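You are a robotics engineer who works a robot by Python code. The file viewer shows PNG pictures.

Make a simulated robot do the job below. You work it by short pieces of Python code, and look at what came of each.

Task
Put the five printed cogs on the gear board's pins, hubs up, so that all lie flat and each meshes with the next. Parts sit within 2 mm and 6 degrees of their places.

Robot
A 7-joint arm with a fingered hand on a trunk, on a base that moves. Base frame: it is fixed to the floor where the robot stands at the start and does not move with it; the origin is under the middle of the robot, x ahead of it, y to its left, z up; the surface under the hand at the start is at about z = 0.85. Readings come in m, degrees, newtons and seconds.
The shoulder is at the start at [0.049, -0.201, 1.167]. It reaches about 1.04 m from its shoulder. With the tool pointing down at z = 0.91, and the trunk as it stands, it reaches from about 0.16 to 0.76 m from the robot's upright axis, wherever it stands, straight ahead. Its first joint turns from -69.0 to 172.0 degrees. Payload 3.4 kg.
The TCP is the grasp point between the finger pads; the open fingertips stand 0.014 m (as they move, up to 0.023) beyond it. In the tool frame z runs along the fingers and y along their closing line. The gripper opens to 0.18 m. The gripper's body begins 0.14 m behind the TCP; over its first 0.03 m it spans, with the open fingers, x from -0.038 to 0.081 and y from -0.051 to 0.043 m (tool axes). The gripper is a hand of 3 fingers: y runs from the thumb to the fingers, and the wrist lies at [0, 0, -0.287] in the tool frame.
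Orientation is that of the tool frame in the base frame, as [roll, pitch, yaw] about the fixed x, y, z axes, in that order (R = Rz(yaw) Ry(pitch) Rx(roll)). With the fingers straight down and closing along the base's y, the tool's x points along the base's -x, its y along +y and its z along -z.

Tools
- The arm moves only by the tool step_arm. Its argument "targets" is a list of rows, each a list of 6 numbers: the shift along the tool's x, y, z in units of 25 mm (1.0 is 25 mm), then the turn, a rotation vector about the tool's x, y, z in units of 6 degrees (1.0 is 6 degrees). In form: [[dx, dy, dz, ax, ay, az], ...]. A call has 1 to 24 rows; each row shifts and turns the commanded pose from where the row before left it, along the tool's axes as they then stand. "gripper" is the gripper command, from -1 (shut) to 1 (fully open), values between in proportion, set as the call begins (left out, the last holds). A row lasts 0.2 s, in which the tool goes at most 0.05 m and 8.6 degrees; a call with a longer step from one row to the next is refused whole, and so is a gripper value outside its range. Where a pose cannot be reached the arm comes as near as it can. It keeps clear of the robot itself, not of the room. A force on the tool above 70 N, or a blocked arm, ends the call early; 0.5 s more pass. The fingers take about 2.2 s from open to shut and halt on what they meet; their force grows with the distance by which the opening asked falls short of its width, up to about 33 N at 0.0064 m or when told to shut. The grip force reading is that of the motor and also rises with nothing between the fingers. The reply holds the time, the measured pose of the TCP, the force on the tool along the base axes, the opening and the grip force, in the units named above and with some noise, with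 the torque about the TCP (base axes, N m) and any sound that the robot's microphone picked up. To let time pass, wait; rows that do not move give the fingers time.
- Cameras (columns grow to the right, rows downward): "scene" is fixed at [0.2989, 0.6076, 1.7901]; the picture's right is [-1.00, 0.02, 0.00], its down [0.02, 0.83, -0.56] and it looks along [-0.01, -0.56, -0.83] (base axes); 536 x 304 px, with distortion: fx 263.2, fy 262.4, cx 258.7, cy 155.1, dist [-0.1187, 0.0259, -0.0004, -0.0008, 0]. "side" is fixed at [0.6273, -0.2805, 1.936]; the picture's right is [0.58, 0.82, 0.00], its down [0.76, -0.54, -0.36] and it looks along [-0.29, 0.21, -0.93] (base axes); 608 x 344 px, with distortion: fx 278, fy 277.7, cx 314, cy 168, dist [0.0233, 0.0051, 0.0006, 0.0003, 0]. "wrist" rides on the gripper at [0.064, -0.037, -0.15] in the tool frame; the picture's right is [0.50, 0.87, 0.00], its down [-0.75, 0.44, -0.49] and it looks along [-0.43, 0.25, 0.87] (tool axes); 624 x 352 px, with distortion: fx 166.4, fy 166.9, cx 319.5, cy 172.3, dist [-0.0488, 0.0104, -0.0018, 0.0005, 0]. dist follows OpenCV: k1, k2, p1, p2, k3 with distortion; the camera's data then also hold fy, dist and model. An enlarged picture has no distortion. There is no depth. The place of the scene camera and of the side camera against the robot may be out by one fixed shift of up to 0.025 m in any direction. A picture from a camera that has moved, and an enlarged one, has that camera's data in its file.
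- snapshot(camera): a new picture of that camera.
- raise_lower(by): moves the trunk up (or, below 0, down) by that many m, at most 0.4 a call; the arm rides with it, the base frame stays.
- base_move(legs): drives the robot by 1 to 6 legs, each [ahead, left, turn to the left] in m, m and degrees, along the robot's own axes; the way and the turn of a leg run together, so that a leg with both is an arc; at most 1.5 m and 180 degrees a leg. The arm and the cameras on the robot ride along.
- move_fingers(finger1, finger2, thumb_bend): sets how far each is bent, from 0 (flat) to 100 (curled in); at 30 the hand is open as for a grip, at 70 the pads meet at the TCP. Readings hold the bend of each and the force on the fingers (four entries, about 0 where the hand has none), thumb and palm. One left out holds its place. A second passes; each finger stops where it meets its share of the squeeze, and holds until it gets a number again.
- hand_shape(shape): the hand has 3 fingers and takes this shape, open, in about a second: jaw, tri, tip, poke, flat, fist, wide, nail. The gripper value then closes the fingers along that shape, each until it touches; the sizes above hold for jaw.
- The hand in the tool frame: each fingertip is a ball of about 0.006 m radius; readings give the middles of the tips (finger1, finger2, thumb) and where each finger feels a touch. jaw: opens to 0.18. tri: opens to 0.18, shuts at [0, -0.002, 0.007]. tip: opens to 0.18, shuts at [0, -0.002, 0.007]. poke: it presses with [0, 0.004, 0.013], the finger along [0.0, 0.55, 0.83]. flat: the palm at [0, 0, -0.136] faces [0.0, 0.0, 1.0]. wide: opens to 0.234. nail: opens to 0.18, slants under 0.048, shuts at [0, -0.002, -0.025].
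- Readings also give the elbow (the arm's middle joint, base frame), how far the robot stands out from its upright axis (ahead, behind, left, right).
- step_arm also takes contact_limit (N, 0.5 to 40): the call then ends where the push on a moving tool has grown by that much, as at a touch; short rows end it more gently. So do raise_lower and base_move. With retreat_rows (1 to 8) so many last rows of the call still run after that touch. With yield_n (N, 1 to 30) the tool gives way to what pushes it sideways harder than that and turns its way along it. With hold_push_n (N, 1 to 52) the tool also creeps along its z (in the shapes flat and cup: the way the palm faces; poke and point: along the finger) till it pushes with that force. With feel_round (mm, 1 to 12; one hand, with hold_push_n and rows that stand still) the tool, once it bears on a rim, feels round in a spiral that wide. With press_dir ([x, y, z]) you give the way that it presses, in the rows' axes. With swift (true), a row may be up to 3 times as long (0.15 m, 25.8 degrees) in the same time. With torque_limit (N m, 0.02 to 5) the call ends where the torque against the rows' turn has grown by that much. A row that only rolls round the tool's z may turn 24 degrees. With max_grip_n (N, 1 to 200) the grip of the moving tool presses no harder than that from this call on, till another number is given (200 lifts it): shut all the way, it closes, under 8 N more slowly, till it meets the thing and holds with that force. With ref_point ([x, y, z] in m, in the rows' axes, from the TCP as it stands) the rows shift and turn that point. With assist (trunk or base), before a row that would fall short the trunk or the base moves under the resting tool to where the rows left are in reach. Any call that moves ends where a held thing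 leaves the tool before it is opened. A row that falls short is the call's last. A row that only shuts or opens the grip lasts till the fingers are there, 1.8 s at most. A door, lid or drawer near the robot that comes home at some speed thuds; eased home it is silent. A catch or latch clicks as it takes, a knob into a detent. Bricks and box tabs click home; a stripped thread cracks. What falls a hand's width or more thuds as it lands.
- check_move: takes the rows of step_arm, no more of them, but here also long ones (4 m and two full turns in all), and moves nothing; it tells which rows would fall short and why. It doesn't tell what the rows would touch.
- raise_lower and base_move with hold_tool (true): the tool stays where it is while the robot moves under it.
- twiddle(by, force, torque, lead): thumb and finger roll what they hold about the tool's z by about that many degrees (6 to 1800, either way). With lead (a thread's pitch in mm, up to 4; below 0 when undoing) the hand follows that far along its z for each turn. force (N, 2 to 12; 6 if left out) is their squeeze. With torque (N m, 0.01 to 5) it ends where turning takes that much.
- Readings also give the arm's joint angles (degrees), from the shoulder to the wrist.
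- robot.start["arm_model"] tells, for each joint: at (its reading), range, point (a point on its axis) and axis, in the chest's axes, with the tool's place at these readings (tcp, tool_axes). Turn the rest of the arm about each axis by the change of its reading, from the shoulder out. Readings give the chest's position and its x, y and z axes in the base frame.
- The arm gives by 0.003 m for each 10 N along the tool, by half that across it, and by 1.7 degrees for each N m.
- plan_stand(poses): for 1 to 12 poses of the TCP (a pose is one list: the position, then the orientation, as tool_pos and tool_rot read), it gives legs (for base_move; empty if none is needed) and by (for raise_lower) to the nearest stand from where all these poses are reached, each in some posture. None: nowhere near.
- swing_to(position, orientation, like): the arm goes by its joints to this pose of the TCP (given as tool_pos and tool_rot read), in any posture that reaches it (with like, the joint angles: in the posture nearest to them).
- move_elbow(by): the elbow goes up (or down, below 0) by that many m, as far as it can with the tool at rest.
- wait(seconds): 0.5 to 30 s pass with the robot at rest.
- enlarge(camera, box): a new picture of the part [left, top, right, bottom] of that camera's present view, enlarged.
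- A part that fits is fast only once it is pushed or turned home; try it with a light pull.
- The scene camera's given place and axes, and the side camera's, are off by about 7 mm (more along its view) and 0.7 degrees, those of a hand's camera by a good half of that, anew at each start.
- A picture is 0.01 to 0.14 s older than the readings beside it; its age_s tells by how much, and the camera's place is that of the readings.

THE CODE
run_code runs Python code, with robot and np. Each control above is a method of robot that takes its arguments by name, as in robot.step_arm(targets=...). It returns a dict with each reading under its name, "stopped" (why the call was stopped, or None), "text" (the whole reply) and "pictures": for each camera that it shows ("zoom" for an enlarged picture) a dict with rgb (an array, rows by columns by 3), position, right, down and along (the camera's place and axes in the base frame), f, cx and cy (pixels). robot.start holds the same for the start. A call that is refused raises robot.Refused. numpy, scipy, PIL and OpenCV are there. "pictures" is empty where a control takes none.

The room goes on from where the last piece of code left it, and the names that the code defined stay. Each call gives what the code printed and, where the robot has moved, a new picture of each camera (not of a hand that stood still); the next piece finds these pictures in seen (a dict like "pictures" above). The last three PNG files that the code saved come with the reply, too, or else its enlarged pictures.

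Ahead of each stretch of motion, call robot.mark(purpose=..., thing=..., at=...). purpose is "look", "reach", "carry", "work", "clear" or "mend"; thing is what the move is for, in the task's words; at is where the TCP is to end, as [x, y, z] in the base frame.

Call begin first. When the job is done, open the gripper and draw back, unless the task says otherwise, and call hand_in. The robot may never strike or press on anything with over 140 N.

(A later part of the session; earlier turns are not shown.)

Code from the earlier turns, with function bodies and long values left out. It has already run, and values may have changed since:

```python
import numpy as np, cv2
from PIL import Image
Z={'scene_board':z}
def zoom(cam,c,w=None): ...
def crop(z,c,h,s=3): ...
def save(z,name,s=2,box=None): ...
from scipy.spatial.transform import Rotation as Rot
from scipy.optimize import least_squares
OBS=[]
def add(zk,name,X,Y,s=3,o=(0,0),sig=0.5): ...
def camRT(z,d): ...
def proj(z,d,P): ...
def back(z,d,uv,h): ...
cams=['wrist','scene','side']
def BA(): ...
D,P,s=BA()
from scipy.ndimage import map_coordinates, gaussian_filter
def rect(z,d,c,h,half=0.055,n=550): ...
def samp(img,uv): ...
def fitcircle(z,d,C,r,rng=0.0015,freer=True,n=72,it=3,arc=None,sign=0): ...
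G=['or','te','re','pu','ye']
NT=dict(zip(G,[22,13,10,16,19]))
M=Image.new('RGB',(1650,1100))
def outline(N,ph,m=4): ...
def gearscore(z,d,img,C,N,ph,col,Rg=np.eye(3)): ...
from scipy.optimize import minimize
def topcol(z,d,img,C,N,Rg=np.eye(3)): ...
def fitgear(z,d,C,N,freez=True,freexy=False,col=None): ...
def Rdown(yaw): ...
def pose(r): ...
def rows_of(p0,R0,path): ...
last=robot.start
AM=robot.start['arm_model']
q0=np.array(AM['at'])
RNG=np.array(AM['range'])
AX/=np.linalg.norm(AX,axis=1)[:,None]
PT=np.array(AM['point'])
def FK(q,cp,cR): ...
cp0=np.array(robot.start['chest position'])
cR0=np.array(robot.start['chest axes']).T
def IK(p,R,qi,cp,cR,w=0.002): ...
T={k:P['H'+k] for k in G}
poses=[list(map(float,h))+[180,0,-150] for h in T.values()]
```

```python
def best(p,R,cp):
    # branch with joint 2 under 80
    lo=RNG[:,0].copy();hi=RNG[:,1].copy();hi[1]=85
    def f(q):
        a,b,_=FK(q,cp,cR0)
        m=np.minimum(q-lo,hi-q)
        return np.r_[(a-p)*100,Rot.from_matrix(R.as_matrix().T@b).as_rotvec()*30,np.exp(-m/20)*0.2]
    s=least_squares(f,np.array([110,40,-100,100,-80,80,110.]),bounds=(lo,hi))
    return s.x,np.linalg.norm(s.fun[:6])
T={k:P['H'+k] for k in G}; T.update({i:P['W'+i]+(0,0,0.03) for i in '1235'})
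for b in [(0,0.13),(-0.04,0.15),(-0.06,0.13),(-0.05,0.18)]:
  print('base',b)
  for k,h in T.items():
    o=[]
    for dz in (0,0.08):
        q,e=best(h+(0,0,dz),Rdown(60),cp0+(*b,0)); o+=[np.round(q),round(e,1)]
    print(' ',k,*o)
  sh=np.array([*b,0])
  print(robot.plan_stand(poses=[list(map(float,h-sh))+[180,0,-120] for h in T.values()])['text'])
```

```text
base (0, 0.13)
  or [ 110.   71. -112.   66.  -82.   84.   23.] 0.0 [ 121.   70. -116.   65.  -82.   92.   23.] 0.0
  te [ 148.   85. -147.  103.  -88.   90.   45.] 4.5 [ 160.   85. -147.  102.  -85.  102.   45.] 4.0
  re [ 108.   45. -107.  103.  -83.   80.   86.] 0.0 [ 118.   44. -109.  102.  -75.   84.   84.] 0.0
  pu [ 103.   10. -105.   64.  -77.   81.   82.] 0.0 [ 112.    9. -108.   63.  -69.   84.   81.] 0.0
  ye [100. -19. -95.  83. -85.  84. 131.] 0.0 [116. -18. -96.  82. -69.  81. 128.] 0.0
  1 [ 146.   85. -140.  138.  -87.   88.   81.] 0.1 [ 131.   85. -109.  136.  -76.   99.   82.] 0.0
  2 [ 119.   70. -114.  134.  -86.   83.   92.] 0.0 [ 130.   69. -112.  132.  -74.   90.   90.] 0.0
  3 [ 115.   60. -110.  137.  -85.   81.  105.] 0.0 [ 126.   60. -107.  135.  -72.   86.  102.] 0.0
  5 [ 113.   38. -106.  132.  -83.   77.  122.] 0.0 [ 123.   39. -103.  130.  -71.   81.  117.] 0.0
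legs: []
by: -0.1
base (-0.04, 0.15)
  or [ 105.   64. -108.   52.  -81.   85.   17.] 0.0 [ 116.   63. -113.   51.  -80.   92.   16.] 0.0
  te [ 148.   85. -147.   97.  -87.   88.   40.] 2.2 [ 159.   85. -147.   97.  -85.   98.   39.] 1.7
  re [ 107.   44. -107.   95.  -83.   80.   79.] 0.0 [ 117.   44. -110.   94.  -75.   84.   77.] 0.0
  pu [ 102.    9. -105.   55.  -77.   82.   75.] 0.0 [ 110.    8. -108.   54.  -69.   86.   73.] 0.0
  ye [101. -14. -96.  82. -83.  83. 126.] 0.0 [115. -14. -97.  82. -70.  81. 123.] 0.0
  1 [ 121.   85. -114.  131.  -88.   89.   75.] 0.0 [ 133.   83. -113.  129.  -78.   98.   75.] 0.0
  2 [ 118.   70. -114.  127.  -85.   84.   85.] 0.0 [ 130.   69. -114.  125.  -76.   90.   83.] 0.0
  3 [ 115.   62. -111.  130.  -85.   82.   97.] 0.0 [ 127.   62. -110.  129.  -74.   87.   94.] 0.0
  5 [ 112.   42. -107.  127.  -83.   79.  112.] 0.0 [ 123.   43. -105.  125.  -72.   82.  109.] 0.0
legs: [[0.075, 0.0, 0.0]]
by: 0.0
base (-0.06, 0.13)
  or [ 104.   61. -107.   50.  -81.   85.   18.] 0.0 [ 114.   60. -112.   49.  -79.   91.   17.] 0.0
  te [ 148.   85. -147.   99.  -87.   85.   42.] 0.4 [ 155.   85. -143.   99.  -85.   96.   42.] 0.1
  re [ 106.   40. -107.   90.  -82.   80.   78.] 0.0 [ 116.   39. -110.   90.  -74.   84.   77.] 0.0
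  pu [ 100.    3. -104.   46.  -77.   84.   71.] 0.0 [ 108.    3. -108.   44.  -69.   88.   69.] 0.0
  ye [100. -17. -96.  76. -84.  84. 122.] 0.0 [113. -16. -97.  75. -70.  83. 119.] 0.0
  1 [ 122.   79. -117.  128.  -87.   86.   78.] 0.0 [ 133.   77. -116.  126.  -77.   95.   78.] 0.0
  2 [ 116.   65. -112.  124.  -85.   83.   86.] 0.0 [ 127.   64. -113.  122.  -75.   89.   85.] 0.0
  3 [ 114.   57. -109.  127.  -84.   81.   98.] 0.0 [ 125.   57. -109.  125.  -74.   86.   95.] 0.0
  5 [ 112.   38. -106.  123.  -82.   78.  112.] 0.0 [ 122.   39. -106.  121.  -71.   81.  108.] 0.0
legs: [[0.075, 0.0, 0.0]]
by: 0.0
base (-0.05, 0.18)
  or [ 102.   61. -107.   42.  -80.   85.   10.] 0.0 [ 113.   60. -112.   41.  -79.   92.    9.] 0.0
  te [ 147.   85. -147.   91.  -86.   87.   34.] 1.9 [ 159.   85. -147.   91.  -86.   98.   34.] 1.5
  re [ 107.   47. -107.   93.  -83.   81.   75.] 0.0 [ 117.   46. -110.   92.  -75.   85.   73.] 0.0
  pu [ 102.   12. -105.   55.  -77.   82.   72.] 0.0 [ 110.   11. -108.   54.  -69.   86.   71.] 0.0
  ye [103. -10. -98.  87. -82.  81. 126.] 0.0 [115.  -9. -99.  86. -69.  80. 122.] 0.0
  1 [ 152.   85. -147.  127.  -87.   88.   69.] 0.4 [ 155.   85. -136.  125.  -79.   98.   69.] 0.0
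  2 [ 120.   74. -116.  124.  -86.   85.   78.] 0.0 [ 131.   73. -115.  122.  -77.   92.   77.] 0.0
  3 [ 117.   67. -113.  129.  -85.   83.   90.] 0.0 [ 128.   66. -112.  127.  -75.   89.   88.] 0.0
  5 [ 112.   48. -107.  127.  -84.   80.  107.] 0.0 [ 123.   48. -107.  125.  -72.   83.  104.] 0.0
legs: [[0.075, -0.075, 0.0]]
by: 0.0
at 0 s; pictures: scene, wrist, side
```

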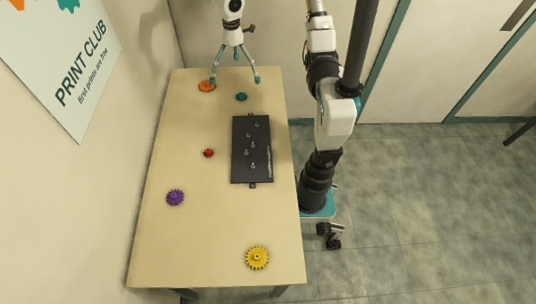

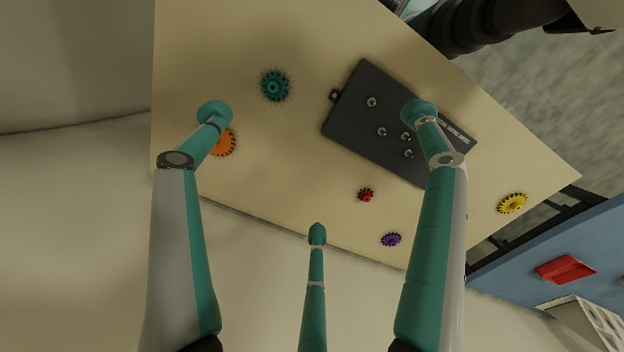

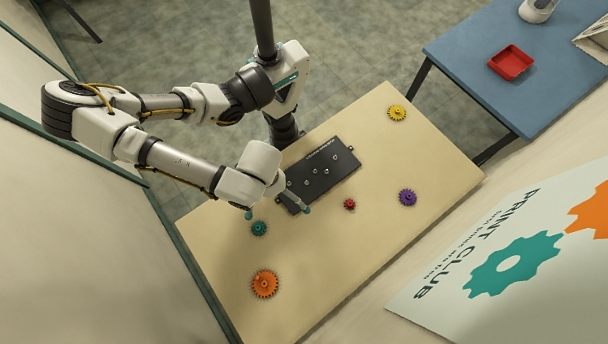

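```python
for k,h,y in [('te',P['Hte'],60),('4',P['W4']+(0,0,.03),70),('or',P['Hor'],100),('5',P['W5']+(0,0,.03),100),('re',P['Hre'],80),('3',P['W3']+(0,0,.03),80)]:
    for dz in (0,0.07):
        q,e=best(h+(0,0,dz),Rdown(y),cp0); print(k,dz,np.round(q),round(e,2),FK(q,cp0,cR0)[2][3])
up=np.array([0,0,0.07])
for y in (0,60):
    path=[(P['Hte']+up,Rdown(y)),(P['Hte'],Rdown(y)),(P['Hte']+up,Rdown(y)),(P['W4']+up+(0,0,.02),Rdown(70)),(P['W4']+(0,0,.03),Rdown(70))]
    print(robot.check_move(targets=rows_of(*pose(last),path))['text'])
```

```text
te 0 [ 133.   85. -130.  122.  -89.   86.   66.] 0.02 [ 0.1077 -0.5812  1.1857]
te 0.07 [ 128.   85. -113.  121.  -83.   96.   66.] 0.01 [ 0.109  -0.5808  1.1898]
4 0 [ 112.   27. -105.  122.  -81.   76.  113.] 0.0 [ 0.3948 -0.3455  1.2583]
4 0.07 [ 120.   28. -103.  121.  -71.   78.  109.] 0.0 [ 0.3739 -0.3517  1.3103]
or 0 [ 110.   68. -111.   82.  -84.   83.    3.] 0.0 [ 0.2187 -0.5453  1.1997]
or 0.07 [ 120.   67. -114.   82.  -81.   90.    3.] 0.0 [ 0.2156 -0.543   1.2282]
5 0 [ 111.   15. -103.  119.  -80.   75.   91.] 0.0 [ 0.4165 -0.2673  1.2645]
5 0.07 [ 120.   16. -100.  118.  -70.   77.   87.] 0.0 [ 0.395  -0.2765  1.3205]
re 0 [ 107.   26. -106.   96.  -81.   78.   77.] 0.0 [ 0.4024 -0.3435  1.2273]
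re 0.07 [ 115.   26. -107.   95.  -73.   81.   75.] 0.0 [ 0.3899 -0.3428  1.2787]
3 0 [ 112.   33. -105.  130.  -83.   77.  104.] 0.0 [ 0.3776 -0.3816  1.2575]
3 0.07 [ 121.   34. -102.  128.  -72.   79.  101.] 0.0 [ 0.3559 -0.3892  1.3054]
would fall short: row 4, 5 (row 4: joint 1, 2 at its end (1 is at the shoulder); short by 0.032 m and 6.0 degrees; another posture of the arm reaches the last pose; with assist the robot looks for a place from which the rows are in reach)
fingertips at the last pose, as now bent (base frame): [[0.271, -0.061, 0.887], [0.328, 0.095, 0.887], [0.435, -0.033, 0.887]]
would fall short: row 4, 5 (row 4: joint 1, 2 at its end (1 is at the shoulder); short by 0.031 m and 1.0 degrees; another posture of the arm reaches the last pose; with assist the robot looks for a place from which the rows are in reach)
fingertips at the last pose, as now bent (base frame): [[0.271, -0.061, 0.887], [0.328, 0.095, 0.887], [0.435, -0.033, 0.887]]
at 0 s; pictures: scene, wrist, side
```

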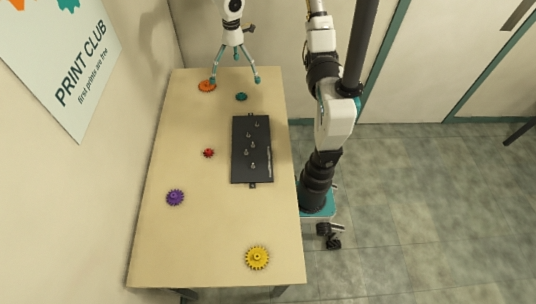

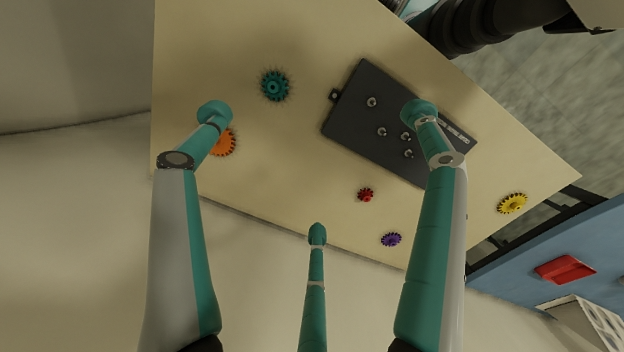

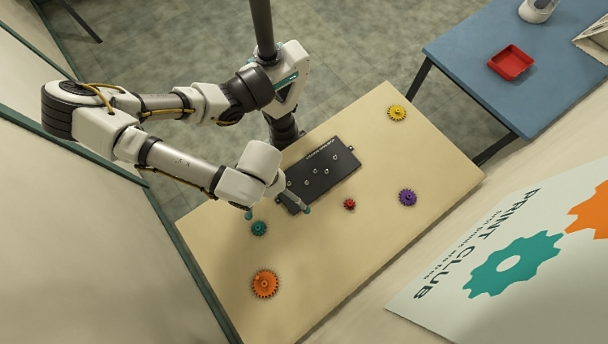

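```python
tgt=P['Hte']+(0,0,0.115)
for q1 in (85,100,115):
    def f(q):
        a,b,_=FK(q,cp0,cR0); return np.r_[(a-tgt)*100,Rot.from_matrix(Rdown(60).as_matrix().T@b).as_rotvec()*30,(q[0]-q1)*0.1]
    q=least_squares(f,np.array([100,85,-85,120,-85,98,66.])).x; print(np.round(q,1))
    for t in np.linspace(0,1,6):
        a,b,c=FK(q0+(q-q0)*t,cp0,cR0); print('  ',a,round(np.degrees(np.arccos(-b[2,2]/np.linalg.norm(b[:,2]))),1),c[3])
```

```text
[ 85.   82.9 -61.1 119.  -81.9 106.8  66.9]
   [ 0.3752 -0.2281  1.0956] 0.2 [ 0.1084 -0.458   1.4483]
   [ 0.3583 -0.3183  1.1   ] 3.5 [ 0.0364 -0.5116  1.395 ]
   [ 0.3389 -0.3678  1.0735] 6.0 [ 0.0024 -0.5519  1.3194]
   [ 0.335  -0.3793  1.0341] 7.7 [ 0.0116 -0.5768  1.2434]
   [ 0.3491 -0.3664  1.0015] 6.4 [ 0.0579 -0.5855  1.188 ]
   [ 0.3756 -0.3473  0.9884] 0.0 [ 0.1256 -0.5785  1.1688]
[100.   83.7 -77.2 119.  -81.  104.8  66.6]
   [ 0.3752 -0.2281  1.0956] 0.2 [ 0.1084 -0.458   1.4483]
   [ 0.3562 -0.3264  1.1018] 4.4 [ 0.0247 -0.5121  1.3934]
   [ 0.3347 -0.3753  1.0717] 7.9 [-0.0133 -0.5526  1.3121]
   [ 0.3325 -0.3803  1.0288] 10.2 [-0.0004 -0.5773  1.2333]
   [ 0.3491 -0.3622  0.9969] 8.4 [ 0.0523 -0.5858  1.1839]
   [ 0.3756 -0.3473  0.9884] 0.0 [ 0.1216 -0.5791  1.18  ]
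[115.   83.9 -93.2 119.1 -80.2 103.1  66.3]
   [ 0.3752 -0.2281  1.0956] 0.2 [ 0.1084 -0.458   1.4483]
   [ 0.3538 -0.3342  1.1032] 5.3 [ 0.0132 -0.513   1.3906]
   [ 0.3308 -0.381   1.0687] 10.0 [-0.0276 -0.5538  1.302 ]
   [ 0.3314 -0.3781  1.0226] 13.1 [-0.0092 -0.5781  1.2201]
   [ 0.3503 -0.3552  0.9922] 10.5 [ 0.0504 -0.5861  1.1776]
   [ 0.3756 -0.3473  0.9884] 0.0 [ 0.1183 -0.5792  1.1899]
at 0 s; pictures: none, as the robot has not moved
```

```python
LOG=[]
def show(r):
    global last
    last=r; LOG.append({k:v for k,v in r.items() if k!='pictures'})
    print(r['text'])
    return r
robot.mark(purpose='reach',thing='teal cog',at=[0.3756,-0.3473,0.876])
r=show(robot.swing_to(position=[0.3756,-0.3473,0.988],orientation=[180,0,-120],like=[100,83.7,-77.2,119,-81,104.8,66.6]))
```

```text
time_s: 4.5
tool_pos: [0.3769, -0.3482, 0.9854]
tool_rot: [-179.8, 0.0, -119.8]
wrist_force: [0.0, 0.3, 0.6]
torque: [0.02, -0.02, -0.05]
opening: 0.1799
grasp_force: 0.1
shape: jaw
bend: [30.0, 30.0, 30.0]
finger forces: [0.0, 0.0, 0.0, 0.0, 0.1, 0.0]
fingertips: [[0.0824, 0.0477, 0.0069], [-0.0828, 0.0476, 0.007], [-0.0007, -0.0968, 0.0066]]
joint angles: [90.5, 82.6, -67.2, 119.8, -81.9, 105.9, 67.9]
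elbow: [0.129, -0.581, 1.1795]
trunk travel left (down, up): [-0.275, 0.267]
robot x, y, heading: [-0.0004, -0.0002, -0.0]
stands out: [0.471, 0.256, 0.237, 0.66]
chest position: [0.0303, -0.006, 1.1716]
chest axes: [[0.9955, 0.0006, -0.0952], [-0.0001, 1.0, 0.0056], [0.0953, -0.0056, 0.9954]]
at 4 s; pictures: scene, wrist, side
```

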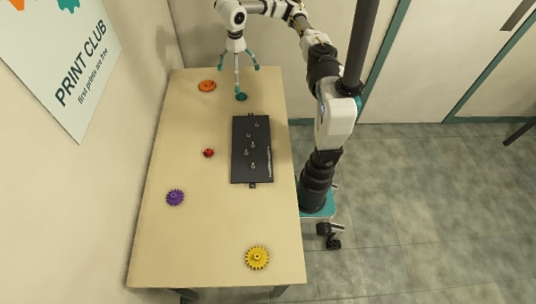

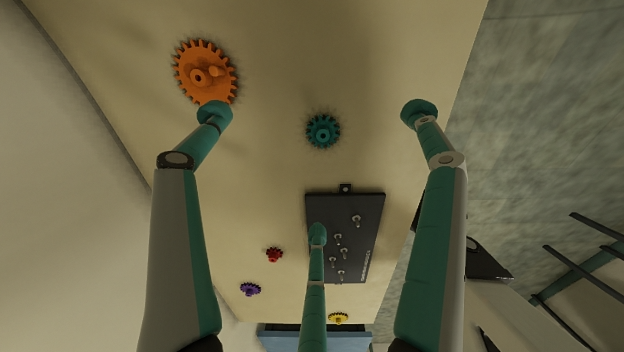

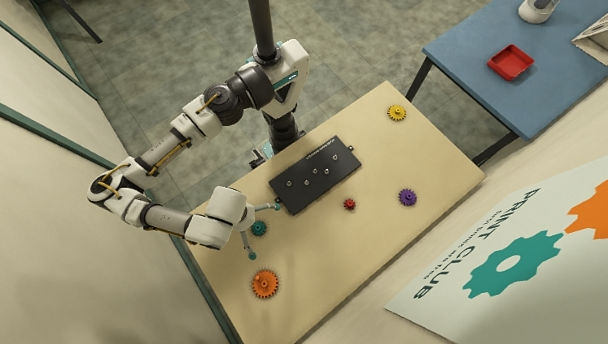

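```python
def projraw(z,d,Pt):
    R,t=camRT(z,d); q=(np.asarray(Pt)-t)@R; x,y=q[...,0]/q[...,2],q[...,1]/q[...,2]
    k1,k2,p1,p2,k3=z['dist']; r2=x*x+y*y; s=1+k1*r2+k2*r2*r2
    xd=x*s+2*p1*x*y+p2*(r2+2*x*x); yd=y*s+p1*(r2+2*y*y)+2*p2*x*y
    return np.stack([z['f']*xd+z['cx'],z['fy']*yd+z['cy']],-1)
VIEW={}; DV={}
def dcam(zk):
    c=zk.split('_')[0]
    return D[c]+DV.get(Z[zk].get('view'),0)
for zk in Z:
    if zk.startswith('wrist'): Z[zk]['view']='v0'
VIEW['v0']=dict(robot.start['pictures']['wrist'],read=pose(robot.start))
def newview(v):
    VIEW[v]=dict(robot.snapshot(camera='wrist')['pictures']['wrist'],read=pose(last))
    R,t=camRT(VIEW[v],np.zeros(6)); p,Rt=pose(last)
    print(v,'cam in tool',Rt.inv().apply(t-p),Rt.inv().apply(R[:,2]))
def wz(v,name,Pt,w=None):
    uv=projraw(VIEW[v],D['wrist'],Pt)
    if not(5<uv[0]<619 and 5<uv[1]<347): return None
    zk='wrist_%s_%s'%(v,name); Z[zk]=zoom('wrist',uv,w); Z[zk]['view']=v; return zk
def radii(n): return {'H':[0.011,0.0043],'W':[0.009],'T':[0.0023]}[n[0]]
def measure(zk,n,rng=0.003,Pt=None):
    z=Z[zk]; d=dcam(zk); C=P[n] if Pt is None else Pt
    out=[]
    for r in radii(n):
        C,rr,e=fitcircle(z,d,C,r,rng=min(rng,r*0.6),it=4,sign=(-1 if n[0] in 'WT' else 0)); out.append((C,rr,e)); rng=0.001
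    return out
def sheet(items,name='a.png',half=0.02,cols=5,S=360):
    M=Image.new('RGB',(cols*S,((len(items)-1)//cols+1)*S))
    for i,(zk,n,out) in enumerate(items):
        z=Z[zk];d=dcam(zk);C=out[0][0]
        im=rect(z,d,C,C[2],half,S).copy()
        for c,r,e in out:
            for a in np.linspace(0,6.283,24,endpoint=False):
                x=(c[0]-C[0]+r*np.cos(a)+half)/(2*half)*S-.5;y=(-(c[1]-C[1])-r*np.sin(a)+half)/(2*half)*S-.5
                cv2.circle(im,(int(round(x)),int(round(y))),1,(255,0,255),-1)
        cv2.putText(im,zk+' '+n,(4,16),0,0.5,(255,255,255),1)
        M.paste(Image.fromarray(im),(i%cols*S,i//cols*S))
    M.save(name)
newview('v1')
items=[]
for n in ['Hte','Hor','Hre','Hpu','Hye','W1','W2','W3','W4','W5']:
    zk=wz('v1',n,P[n])
    if zk:
        o=measure(zk,n); items.append((zk,n,o)); print(n,[((c-P[n])[:2]*1e3,round(r*1e3,2),round(e,2)) for c,r,e in o])
sheet(items,half=0.025)
```

```text
v1 cam in tool [ 0.0657 -0.0363 -0.1505] [-0.4262  0.2469  0.8703]
Hte [(array([-2.133 ,  0.1808]), np.float64(9.5), np.float64(0.21)), (array([-2.5876, -0.5754]), np.float64(5.21), np.float64(0.22))]
Hor [(array([-0.324 ,  2.0356]), np.float64(10.63), np.float64(0.13)), (array([0.2292, 2.0009]), np.float64(3.87), np.float64(0.26))]
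Hre [(array([-0.5377, -1.2741]), np.float64(11.1), np.float64(0.31)), (array([-0.3295, -2.095 ]), np.float64(3.6), np.float64(0.11))]
Hpu [(array([0.3522, 1.846 ]), np.float64(8.07), np.float64(0.19)), (array([1.4995, 0.6392]), np.float64(5.51), np.float64(0.17))]
Hye [(array([1.6522, 3.4495]), np.float64(7.89), np.float64(0.25)), (array([3.8988, 2.1878]), np.float64(4.68), np.float64(0.15))]
W1 [(array([-0.2422,  1.9444]), np.float64(10.03), np.float64(0.1))]
W2 [(array([-0.1936, -0.3701]), np.float64(8.81), np.float64(0.0))]
W3 [(array([0.1341, 0.5184]), np.float64(8.28), np.float64(0.0))]
W4 [(array([-2.6652,  5.5173]), np.float64(9.14), np.float64(0.07))]
W5 [(array([-2.6154,  5.6117]), np.float64(9.08), np.float64(0.11))]
at 4 s; pictures: a.png
```

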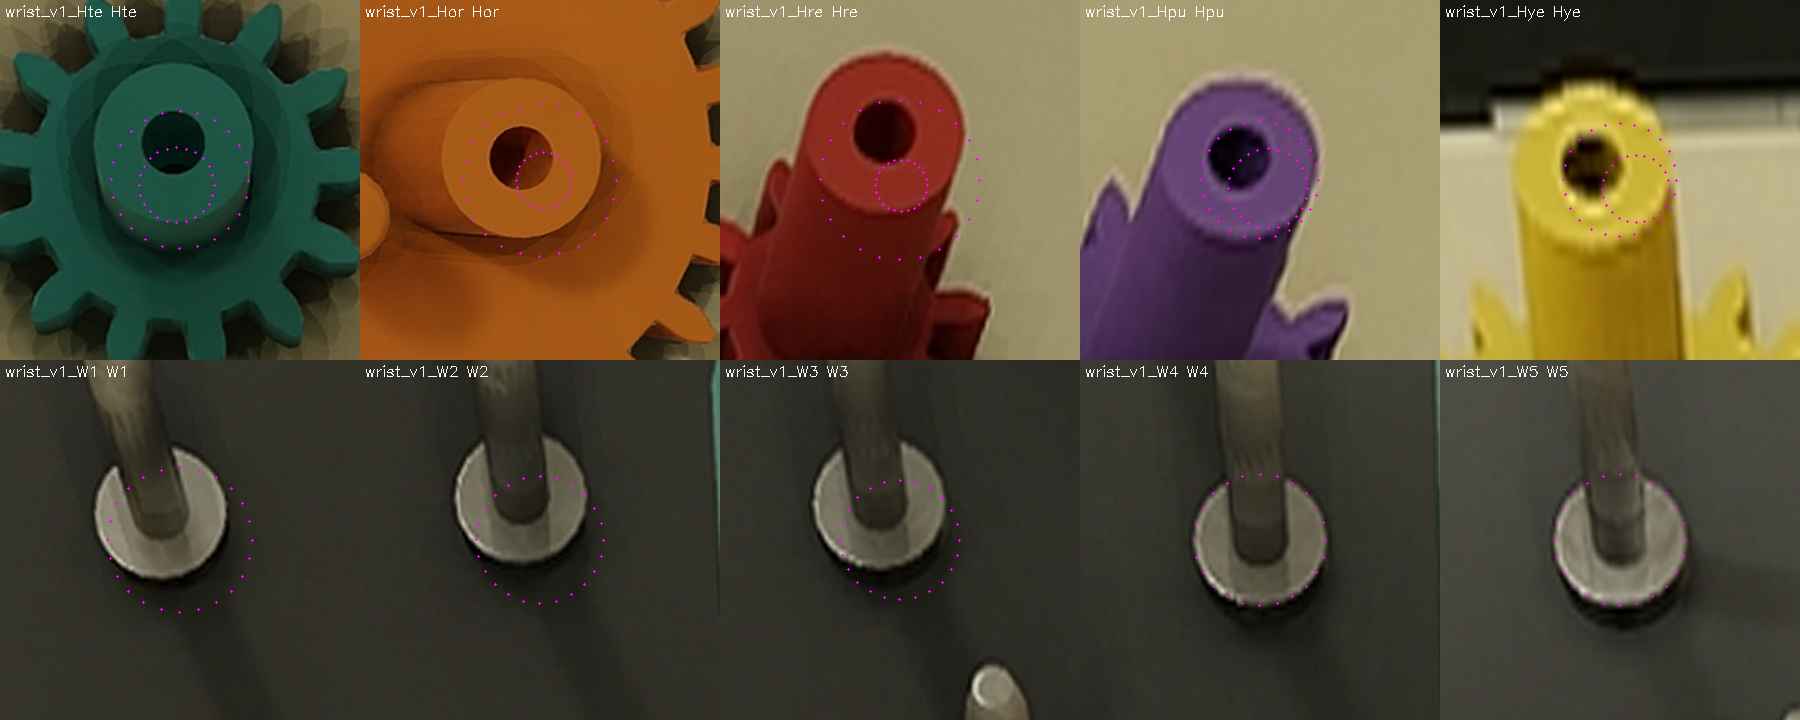

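```python
def coarse(z,d,C,rs,span=0.009,sign=0):
    img=gaussian_filter(z['rgb'].astype(float),(0.8,0.8,0))
    g=np.arange(-span,span+1e-9,0.0005); X,Y=np.meshgrid(g,g); Cs=C+np.stack([X.ravel(),Y.ravel(),0*X.ravel()],-1)
    a=np.linspace(0,2*np.pi,32,endpoint=False); e=np.stack([np.cos(a),np.sin(a),0*a],-1); sc=0
    for j,r in enumerate(rs):
        i_=samp(img,proj(z,d,Cs[:,None]+e*(r-0.0007))); o_=samp(img,proj(z,d,Cs[:,None]+e*(r+0.0007)))
        df=(i_-o_).sum(-1)
        v=np.abs(df) if (sign==0 and j==0) else (df if j==0 else -df)
        sc=sc+np.tanh(v/40).mean(1)
    return Cs[np.argmax(sc)]
def measure(zk,n,span=0.009,Pt=None):
    z=Z[zk]; d=dcam(zk); C=P[n] if Pt is None else Pt
    sg=(-1 if n[0] in 'WT' else 0)
    C=coarse(z,d,C,radii(n),span,sg); out=[]
    for r in radii(n):
        C,rr,e=fitcircle(z,d,C,r,rng=0.001,it=3,sign=sg); out.append((C,rr,e))
    return out
OB={}
def keep(zk,n,o,sig=0.4):
    C=np.mean([c for c,r,e in o],0); uv=proj(Z[zk],dcam(zk),C)
    OB[(zk,n)]=(uv,sig)
for c,zk,n,u,v,s_ in OBS:
    if n[0]=='S': continue
    if n[0]=='T': OB[(zk,n)]=(np.array([u,v]),0.7)
    else: keep(zk,n,measure(zk,n,0.002))
items=[]
for n in ['Hte','Hor','Hre','Hpu','Hye','W1','W2','W3','W4','W5']:
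    zk='wrist_v1_'+n; o=measure(zk,n); items.append((zk,n,o)); keep(zk,n,o); print(n,[((c-P[n])[:2]*1e3,round(r*1e3,2),round(e,2)) for c,r,e in o])
for i in '12345':
    zk='wrist_v1_W'+i;n='T'+i; o=measure(zk,n,0.003,P[n]+(-0.0027,0.0055,0)); items.append((zk,n,o));keep(zk,n,o,0.7); print(n,[((c-P[n])[:2]*1e3,round(r*1e3,2),round(e,2)) for c,r,e in o])
sheet(items,half=0.02)
GROUP=lambda n:n[0]
def BA(verbose=True):
    global D,P,DV
    keys=list(OB); names=sorted({k[1] for k in keys}); views=sorted({Z[k[0]]['view'] for k in keys if k[0].startswith('wrist')})
    nv=len(views)
    def unpack(x): return {c:x[6*i:6*i+6] for i,c in enumerate(cams)},dict(zip(views,x[18:18+6*nv].reshape(-1,6))),dict(zip(names,x[18+6*nv:].reshape(-1,3)))
    R0={k[0]:camRT(Z[k[0]],np.zeros(6)) for k in keys}
    def res(x):
        D_,V_,P_=unpack(x); r=[]; cache={}
        for k in keys:
            zk,n=k; z=Z[zk]; c=zk.split('_')[0]; ck=z.get('view',c)
            if ck not in cache:
                d=D_[c]+V_.get(ck,0); R,t=R0[zk]; cache[ck]=(R@Rot.from_rotvec(d[3:]).as_matrix(),t+R@d[:3])
            R,t=cache[ck]; q=(P_[n]-t)@R; uv,s=OB[k]
            r+=[(z['f']*q[0]/q[2]+z['cx']-uv[0])/s,(z['f']*q[1]/q[2]+z['cy']-uv[1])/s]
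        r+=list(D_['wrist'][:3]/0.003)+list(D_['wrist'][3:]/0.005)
        for c in cams[1:]: r+=list(D_[c][:3]/0.015)+list(D_[c][3:]/0.01)
        for v in views: r+=list(V_[v][:3]/0.0003)+list(V_[v][3:]/0.0012)
        for pre in sorted({GROUP(n) for n in names}):
            zs=np.array([P_[n][2] for n in names if GROUP(n)==pre]); r+=list((zs-zs.mean())/0.0001)
        for i in '12345': r+=list((P_['W'+i][:2]-P_['T'+i][:2])/0.0001)
        return np.array(r)
    x0=np.r_[np.ravel([D[c] for c in cams]),np.ravel([DV.get(v,np.zeros(6)) for v in views]),np.ravel([P[n] for n in names])]
    s=least_squares(res,x0,x_scale=0.001,loss='soft_l1',f_scale=2)
    D,DV,P_=unpack(s.x); P.update(P_)
    cov=np.linalg.inv(s.jac.T@s.jac); sd=unpack(np.sqrt(np.diag(cov)))
    if verbose:
        print('cost',round(s.cost,1),len(s.fun)); print('wrist',D['wrist']*1e3,'sd',sd[0]['wrist']*1e3)
        for v in views: print(v,np.round(DV[v]*1e3,2))
        for n in names:
            if n[0]!='T' or n=='T1': print(n,np.round(P[n]*1e3,2),np.round(sd[2][n]*1e3,2))
        print([round(np.linalg.norm(P['W%d'%i]-P['W%d'%(i+1)])*1e3,2) for i in range(1,5)])
        e=s.fun[:2*len(keys)].reshape(-1,2)
        print([(k,np.round(v,1)) for k,v in zip(keys,e) if np.abs(v).max()>2])
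BA()
```

```text
Hte [(array([-3.0216,  5.3386]), np.float64(11.06), np.float64(0.06)), (array([-3.047 ,  5.3377]), np.float64(4.39), np.float64(0.03))]
Hor [(array([-2.9363,  5.0744]), np.float64(11.07), np.float64(0.03)), (array([-2.9069,  5.0857]), np.float64(4.38), np.float64(0.04))]
Hre [(array([-2.6312,  5.2579]), np.float64(11.03), np.float64(0.11)), (array([-2.6749,  5.352 ]), np.float64(4.27), np.float64(0.12))]
Hpu [(array([-2.612,  4.837]), np.float64(11.05), np.float64(0.2)), (array([-2.6191,  4.9032]), np.float64(4.12), np.float64(0.15))]
Hye [(array([-2.3439,  5.0988]), np.float64(11.03), np.float64(0.29)), (array([-2.1768,  5.1766]), np.float64(4.04), np.float64(0.23))]
W1 [(array([-2.9285,  5.6523]), np.float64(9.04), np.float64(0.06))]
W2 [(array([-2.8323,  5.5598]), np.float64(9.1), np.float64(0.08))]
W3 [(array([-2.7399,  5.6465]), np.float64(9.06), np.float64(0.08))]
W4 [(array([-2.6624,  5.5718]), np.float64(9.14), np.float64(0.08))]
W5 [(array([-2.6286,  5.637 ]), np.float64(9.07), np.float64(0.12))]
T1 [(array([-2.9401,  5.781 ]), np.float64(2.61), np.float64(0.06))]
T2 [(array([-2.7483,  5.5279]), np.float64(2.7), np.float64(0.11))]
T3 [(array([-2.6818,  5.5551]), np.float64(2.63), np.float64(0.11))]
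T4 [(array([-2.5696,  5.3881]), np.float64(2.69), np.float64(0.13))]
T5 [(array([-2.5276,  5.4889]), np.float64(2.74), np.float64(0.22))]
cost 9.7 169
wrist [ 2.2255 -4.1063 -3.0388 -3.3291 -7.2403 -2.6291] sd [0.8821 1.9705 3.0458 1.0732 2.3418 3.7767]
v0 [ 0.05 -0.02  0.04  0.1  -0.19  0.4 ]
v1 [-0.02 -0.01 -0.07 -0.28 -0.15 -0.56]
Hor [ 548.16 -430.9   874.95] [0.94 0.98 3.99]
Hpu [612.77 194.97 874.94] [2.32 2.48 3.99]
Hre [500.44  -9.46 874.95] [1.38 1.46 3.98]
Hte [ 370.05 -346.92  874.96] [0.78 0.77 3.99]
Hye [297.6  421.32 874.96] [3.26 3.55 3.99]
T1 [ 292.9  -154.74  886.52] [1.2  1.15 3.93]
W1 [ 292.9  -154.75  863.95] [1.2  1.15 3.98]
W2 [331.18 -95.09 863.95] [1.24 1.24 3.98]
W3 [311.72 -39.49 863.96] [1.46 1.48 3.98]
W4 [339.7   -1.99 863.95] [1.53 1.58 3.98]
W5 [311.57  63.35 863.95] [1.82 1.91 3.98]
[np.float64(70.88), np.float64(58.91), np.float64(46.79), np.float64(71.13)]
[]
at 4 s; pictures: a.png
```

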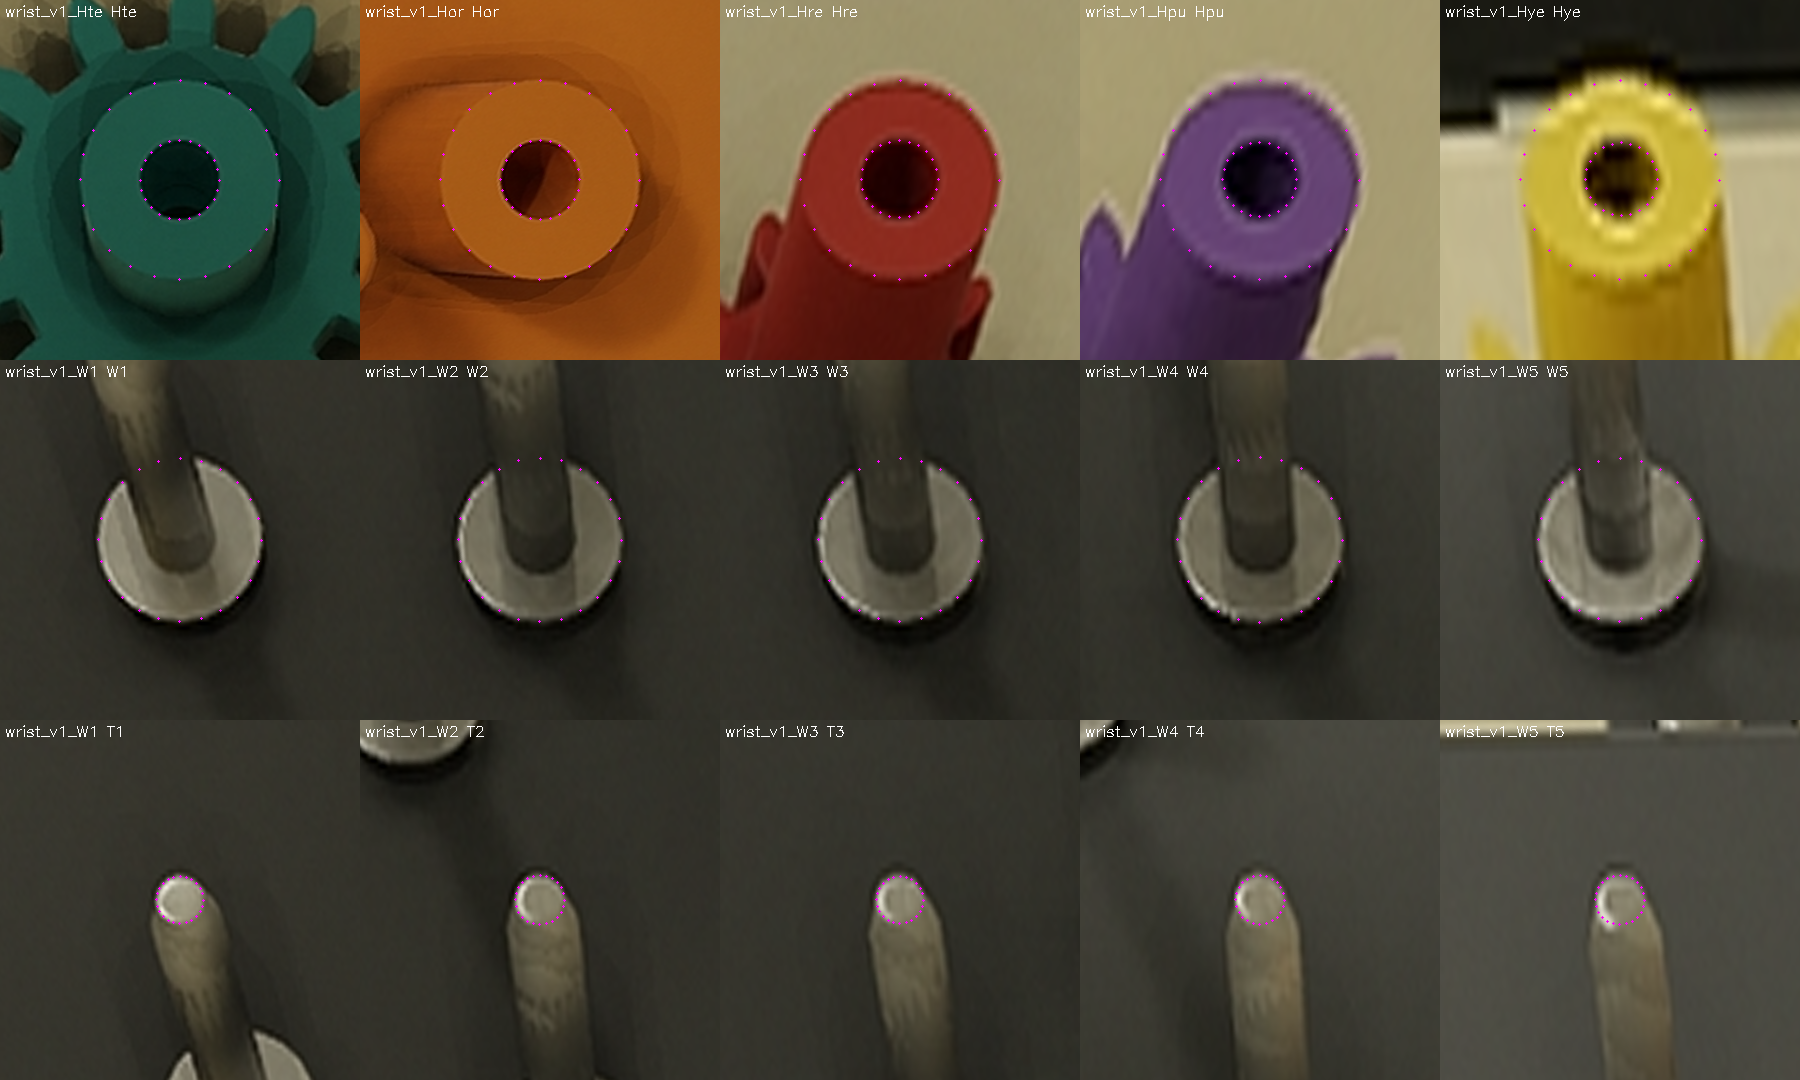

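```python
for v in VIEW:
    R,t=camRT(VIEW[v],np.zeros(6)); p,Rt=VIEW[v]['read']; print(v,Rt.inv().apply(t-p),np.round(Rt.inv().as_matrix()@R,4).tolist())
print(seen['wrist']['position'],VIEW['v1']['position'])
CAM={c:robot.start['pictures'][c] for c in ('scene','side')}
def tipsheet(v,name='a.png',S=400,camsel=('wrist','scene','side')):
    p,Rt=pose(last); tips=p+Rt.apply(np.array(last['fingertips']))
    M=Image.new('RGB',(3*S,len(camsel)*S))
    for j,c in enumerate(camsel):
        for i,tp in enumerate(tips):
            zk='%s_%s_tip%d'%(c,v,i)
            Z[zk]=zoom(c,projraw(VIEW[v] if c=='wrist' else CAM[c],D[c],tp))
            if c=='wrist': Z[zk]['view']=v
            z=Z[zk];d=dcam(zk);uv=proj(z,d,tp); R,t=camRT(z,d); dist=np.linalg.norm(tp-t)
            e1=np.cross(tp-t,R[:,1]);e1/=np.linalg.norm(e1);e2=np.cross((tp-t)/dist,e1)
            h=int(z['f']*0.022/((tp-t)@R[:,2])); o=np.round(uv).astype(int)-h
            im=np.array(Image.fromarray(z['rgb']).crop((o[0],o[1],o[0]+2*h,o[1]+2*h)).resize((S,S),Image.BICUBIC))
            for a in np.linspace(0,6.283,30,endpoint=False):
                w=(proj(z,d,tp+0.0062*(np.cos(a)*e1+np.sin(a)*e2))-o+0.5)*S/(2*h)-0.5
                cv2.circle(im,(int(round(w[0])),int(round(w[1]))),1,(255,0,255),-1)
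            M.paste(Image.fromarray(im),(i*S,j*S))
    M.save(name)
tipsheet('v1')
```

```text
v0 [ 0.0632 -0.0355 -0.151 ] [[0.4985, -0.7534, -0.4289], [0.8669, 0.4342, 0.2449], [0.0017, -0.4939, 0.8695]]
v1 [ 0.0657 -0.0363 -0.1505] [[0.4995, -0.7542, -0.4262], [0.8663, 0.4342, 0.2469], [-0.0011, -0.4925, 0.8703]]
[ 0.3753 -0.423   1.136 ] [ 0.3753 -0.423   1.136 ]
at 4 s; pictures: a.png
```

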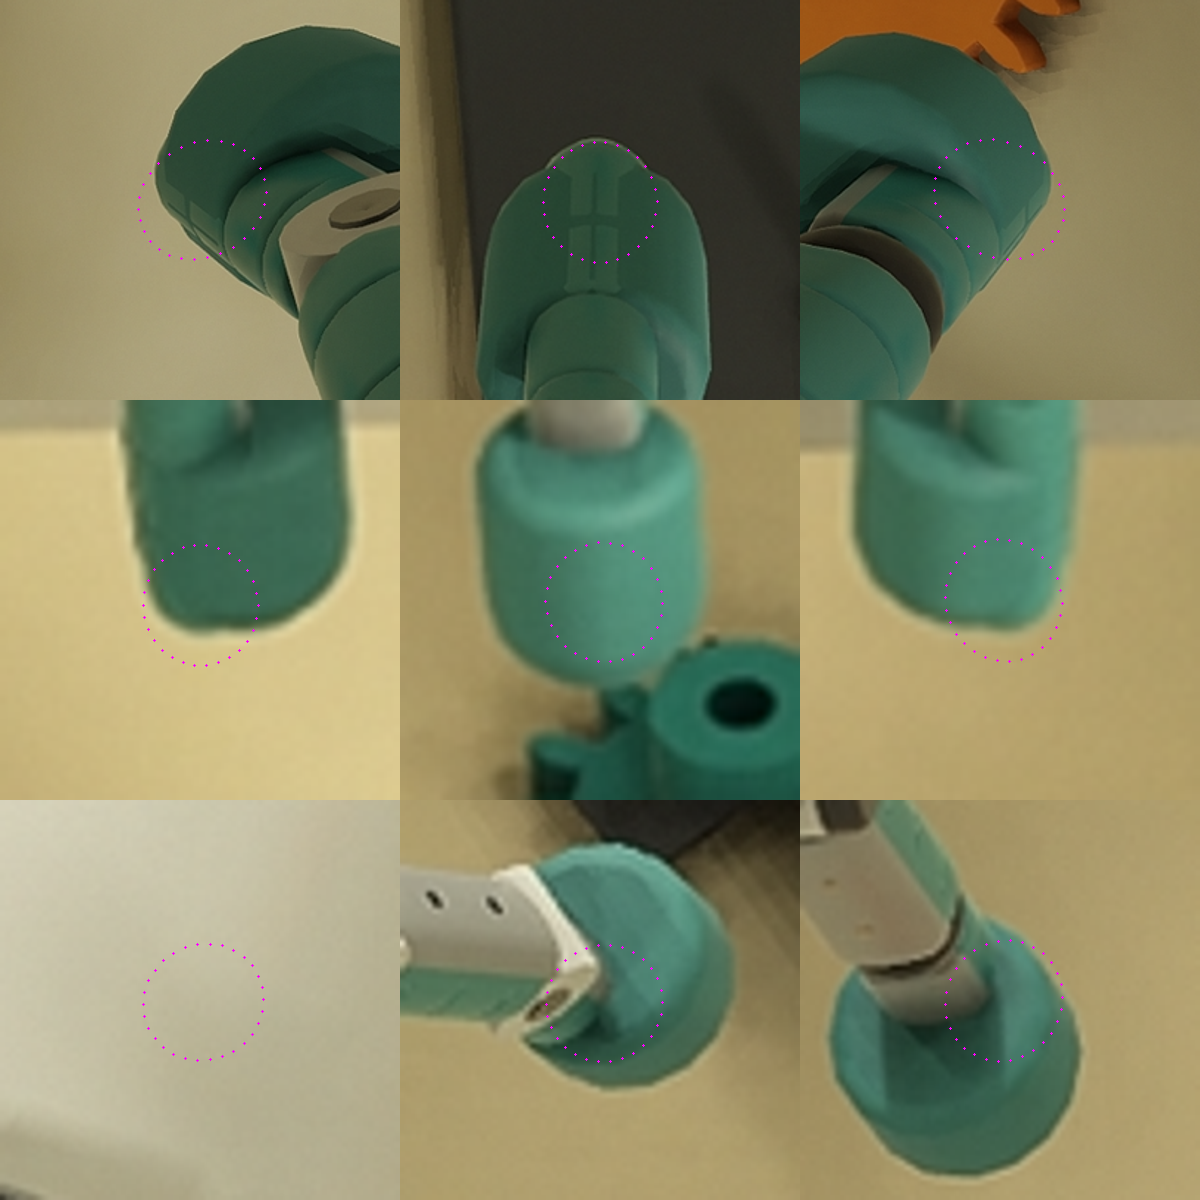

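```python
tl=np.radians(29.5); rad=np.array([np.cos(np.radians(-30)),np.sin(np.radians(-30)),0])
CO=0.074*rad+(0,0,-0.15); al=-np.sin(tl)*rad+(0,0,np.cos(tl)); ri=np.array([0.5,0.75**.5,0]); RO=np.array([ri,np.cross(al,ri),al]).T
def campose(z=None):
    if z is None: z=robot.snapshot(camera='wrist')['pictures']['wrist']
    R,t=camRT(z,np.zeros(6)); Rt=R@RO.T
    return t-Rt@CO,Rot.from_matrix(Rt)
def yawof(R): 
    x=R.apply([1,0,0]); return np.degrees(np.arctan2(-x[1],-x[0]))
def tiltof(R): return np.degrees(R.apply([0,0,1])[:2])
for v in VIEW: 
    p,R=campose(VIEW[v]); print(v,p,yawof(R),tiltof(R),VIEW[v]['read'][0])
from scipy.spatial.transform import Slerp
from scipy.interpolate import splprep,splev
def mkpath(p0,R0,pts,R1,n,rotspan=(0,1),ease=True):
    # pts: control points of a Bezier/B-spline, the last is the goal
    c=np.array([p0]+list(pts)); k=min(3,len(c)-1)
    from scipy.interpolate import BSpline
    kn=np.r_[[0]*k,np.linspace(0,1,len(c)-k+1),[1]*k]; sp=BSpline(kn,c,k)
    u=np.linspace(0,1,400); X=sp(u); L=np.r_[0,np.cumsum(np.linalg.norm(np.diff(X,axis=0),axis=1))]
    w=np.minimum(1,np.minimum(np.arange(1,n+1),np.arange(n,0,-1))/3.0) if ease else np.ones(n)
    s=np.cumsum(w)/w.sum(); sl=Slerp([0,1],Rot.concatenate([R0,R1])); out=[]
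    for si in s:
        f=np.clip((si-rotspan[0])/(rotspan[1]-rotspan[0]),0,1)
        out.append((np.array([np.interp(si*L[-1],L,X[:,j]) for j in range(3)]),sl(f)))
    return out
def go(pts,yaw,n,rotspan=(0,1),ease=True,extra=0,dry=False,R1=None,**kw):
    p0,R0=campose(); R1=Rdown(yaw) if R1 is None else R1
    path=mkpath(p0,R0,[np.array(q,float) for q in pts],R1,n,rotspan,ease)
    rows=rows_of(p0,R0,path)+[[0.]*6]*extra
    a=np.array(rows)
    if dry:
        print('max step mm',np.linalg.norm(a[:,:3],axis=1).max()*25,'deg',np.linalg.norm(a[:,3:],axis=1).max()*6)
        print(robot.check_move(targets=rows)['text']); return path
    r=show(robot.step_arm(targets=rows,**kw))
    p,R=campose(); print('cam-based pose',np.round(p*1e3,2),'yaw',round(yawof(R),2),'tilt',np.round(tiltof(R),2),'err mm',np.round((p-pts[-1])*1e3,2))
    return r
h=P['Hte']
up=np.array([0,0,0.07])
print(robot.check_move(targets=rows_of(*campose(),[(h,Rdown(60)),(h+up,Rdown(60)),(P['W4']+up+(0,0,.02),Rdown(70)),(P['W4']+(0,0,.03),Rdown(70)),(P['W4']+up+(0,0,.02),Rdown(70)),(P['Hor']+up,Rdown(100)),(P['Hor'],Rdown(100)),(P['Hor']+up,Rdown(100)),(P['W5']+up+(0,0,.02),Rdown(100)),(P['W5']+(0,0,.03),Rdown(100))]))['text'])
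r=go([(h[0],h[1],0.95),(h[0],h[1],0.915)],60,9,gripper=-0.52)
```

```text
v0 [ 0.3785 -0.2332  1.0934] -0.0015849682496161812 [-0.0651  0.063 ] [ 0.3772 -0.2345  1.0922]
v1 [ 0.3754 -0.3492  0.9859] 60.16749848843495 [ 0.1089 -0.0918] [ 0.3769 -0.3482  0.9854]
every row is in reach
fingertips at the last pose, as now bent (base frame): [[0.28, -0.024, 0.89], [0.251, 0.139, 0.89], [0.407, 0.082, 0.89]]
time_s: 7.6
tool_pos: [0.3711, -0.3449, 0.9154]
tool_rot: [-180.0, 0.0, -120.3]
wrist_force: [-0.2, -0.9, -0.2]
torque: [0.03, 0.0, -0.01]
opening: 0.0436
grasp_force: 0.1
shape: jaw
bend: [60.0, 61.0, 60.0]
finger forces: [0.1, 0.0, 0.1, 0.0, 0.1, 0.0]
fingertips: [[0.0239, 0.0145, 0.0073], [-0.0241, 0.0139, 0.0068], [0.0005, -0.0277, 0.006]]
joint angles: [83.4, 85.4, -71.3, 123.3, -87.4, 96.3, 68.1]
elbow: [0.1089, -0.5818, 1.1666]
joints allow a turn about the tool's z of: [100.0, -230.0]
trunk travel left (down, up): [-0.275, 0.267]
robot x, y, heading: [-0.0005, -0.0002, -0.0]
stands out: [0.46, 0.256, 0.237, 0.662]
chest position: [0.0303, -0.0061, 1.1716]
chest axes: [[0.9954, 0.0005, -0.0953], [0.0, 1.0, 0.0057], [0.0953, -0.0057, 0.9954]]
cam-based pose [ 370.11 -343.97  916.52] yaw 59.84 tilt [-0.04  0.01] err mm [0.06 2.95 1.52]
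at 8 s; pictures: scene, wrist, side
```

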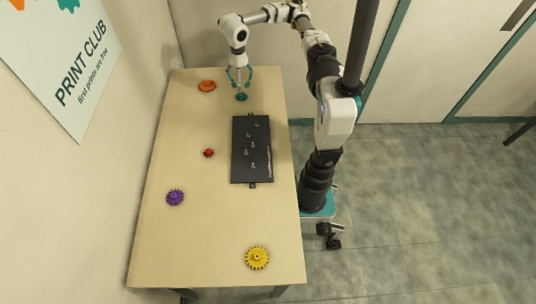

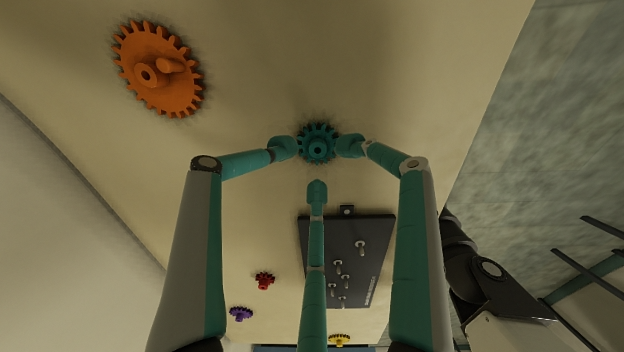

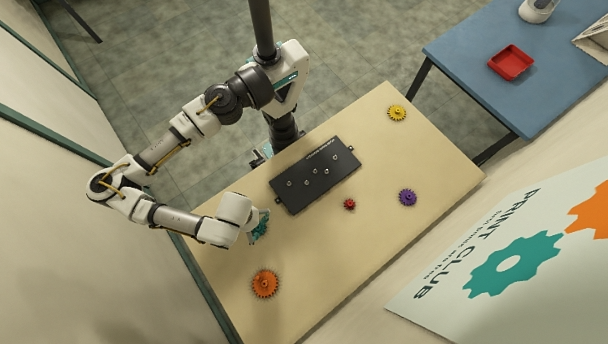

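```python
def look(v,names,tops=(),span=0.005,png='a.png',do=True):
    newview(v); items=[]
    for n in names:
        zk=wz(v,n,P[n])
        if not zk: continue
        o=measure(zk,n,span); items.append((zk,n,o)); ok=abs(o[0][1]-radii(n)[0])<0.0004 and o[0][2]<0.3
        print(n,[(np.round((c-P[n])[:2]*1e3,2).tolist(),round(float(r*1e3),2),round(float(e),2)) for c,r,e in o],'' if ok else 'REJ')
        if ok: keep(zk,n,o)
        if n[0]=='W' and n[1] in tops:
            m='T'+n[1]; o=measure(zk,m,0.002,P[m]+(o[0][0]-P[n] if ok else 0)); items.append((zk,m,o))
            if abs(o[0][1]-0.0026)<0.0004 and o[0][2]<0.2: keep(zk,m,o,0.7)
    sheet(items,png,S=300,cols=6)
_r=radii
def radii(n): return {'H':[0.011,0.0043],'W':[0.009],'T':[0.0026]}[n[0]]
look('v2',['Hte','Hor','Hre','Hpu','W1','W2','W3','W4','W5'],tops='12345')
BA()
tipsheet('v2','b.png',camsel=('wrist','scene'))
Z['wrist_v2_c']=zoom('wrist',(317,160),130);save(Z['wrist_v2_c'],'c.png',2)
```

```text
v2 cam in tool [ 0.0637 -0.0359 -0.1511] [-0.4257  0.2478  0.8702]
Hte [([1.71, 2.19], 11.09, 0.05), ([1.72, 2.2], 4.41, 0.02)] 
Hor [([3.09, 1.67], 11.1, 0.03), ([3.1, 1.67], 4.41, 0.02)] 
Hre [([2.47, 4.16], 11.07, 0.1), ([2.4, 4.25], 4.33, 0.13)] 
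Hpu [([3.08, 5.15], 11.14, 0.2), ([3.14, 5.45], 4.32, 0.18)] 
W1 [([1.18, 3.17], 9.04, 0.05)] 
W2 [([1.4, 3.48], 9.06, 0.07)] 
W3 [([1.21, 3.74], 9.11, 0.08)] 
W4 [([1.44, 3.92], 9.06, 0.06)] 
W5 [([1.27, 4.13], 9.08, 0.1)] 
cost 22.2 201
wrist [ 2.6908 -2.8416 -2.7662 -3.8803 -7.7312 -2.2391] sd [0.8072 1.8047 2.9261 0.8577 2.2957 3.7499]
v0 [ 0.04 -0.04  0.1   0.2   0.06  0.42]
v1 [-0.71  0.95 -0.01 -0.24 -0.72 -0.9 ]
v2 [ 0.65 -0.85 -0.12 -0.17  0.28  0.31]
Hor [ 547.34 -428.71  877.87] [0.95 0.87 3.54]
Hpu [612.   192.89 877.88] [2.28 1.76 3.54]
Hre [500.26 -10.2  877.86] [1.4  1.05 3.53]
Hte [ 370.59 -345.3   877.87] [0.68 0.77 3.54]
Hye [299.02 417.89 877.87] [3.17 2.46 3.54]
T1 [ 294.07 -154.41  889.25] [0.98 1.03 3.51]
W1 [ 294.07 -154.41  866.81] [0.98 1.03 3.53]
W2 [332.12 -95.17 866.82] [1.11 1.01 3.53]
W3 [312.8  -39.92 866.83] [1.32 1.16 3.53]
W4 [340.61  -2.67 866.82] [1.44 1.18 3.53]
W5 [312.71  62.24 866.82] [1.71 1.41 3.53]
[np.float64(70.41), np.float64(58.52), np.float64(46.49), np.float64(70.65)]
[]
at 8 s; pictures: a.png, b.png, c.png
```

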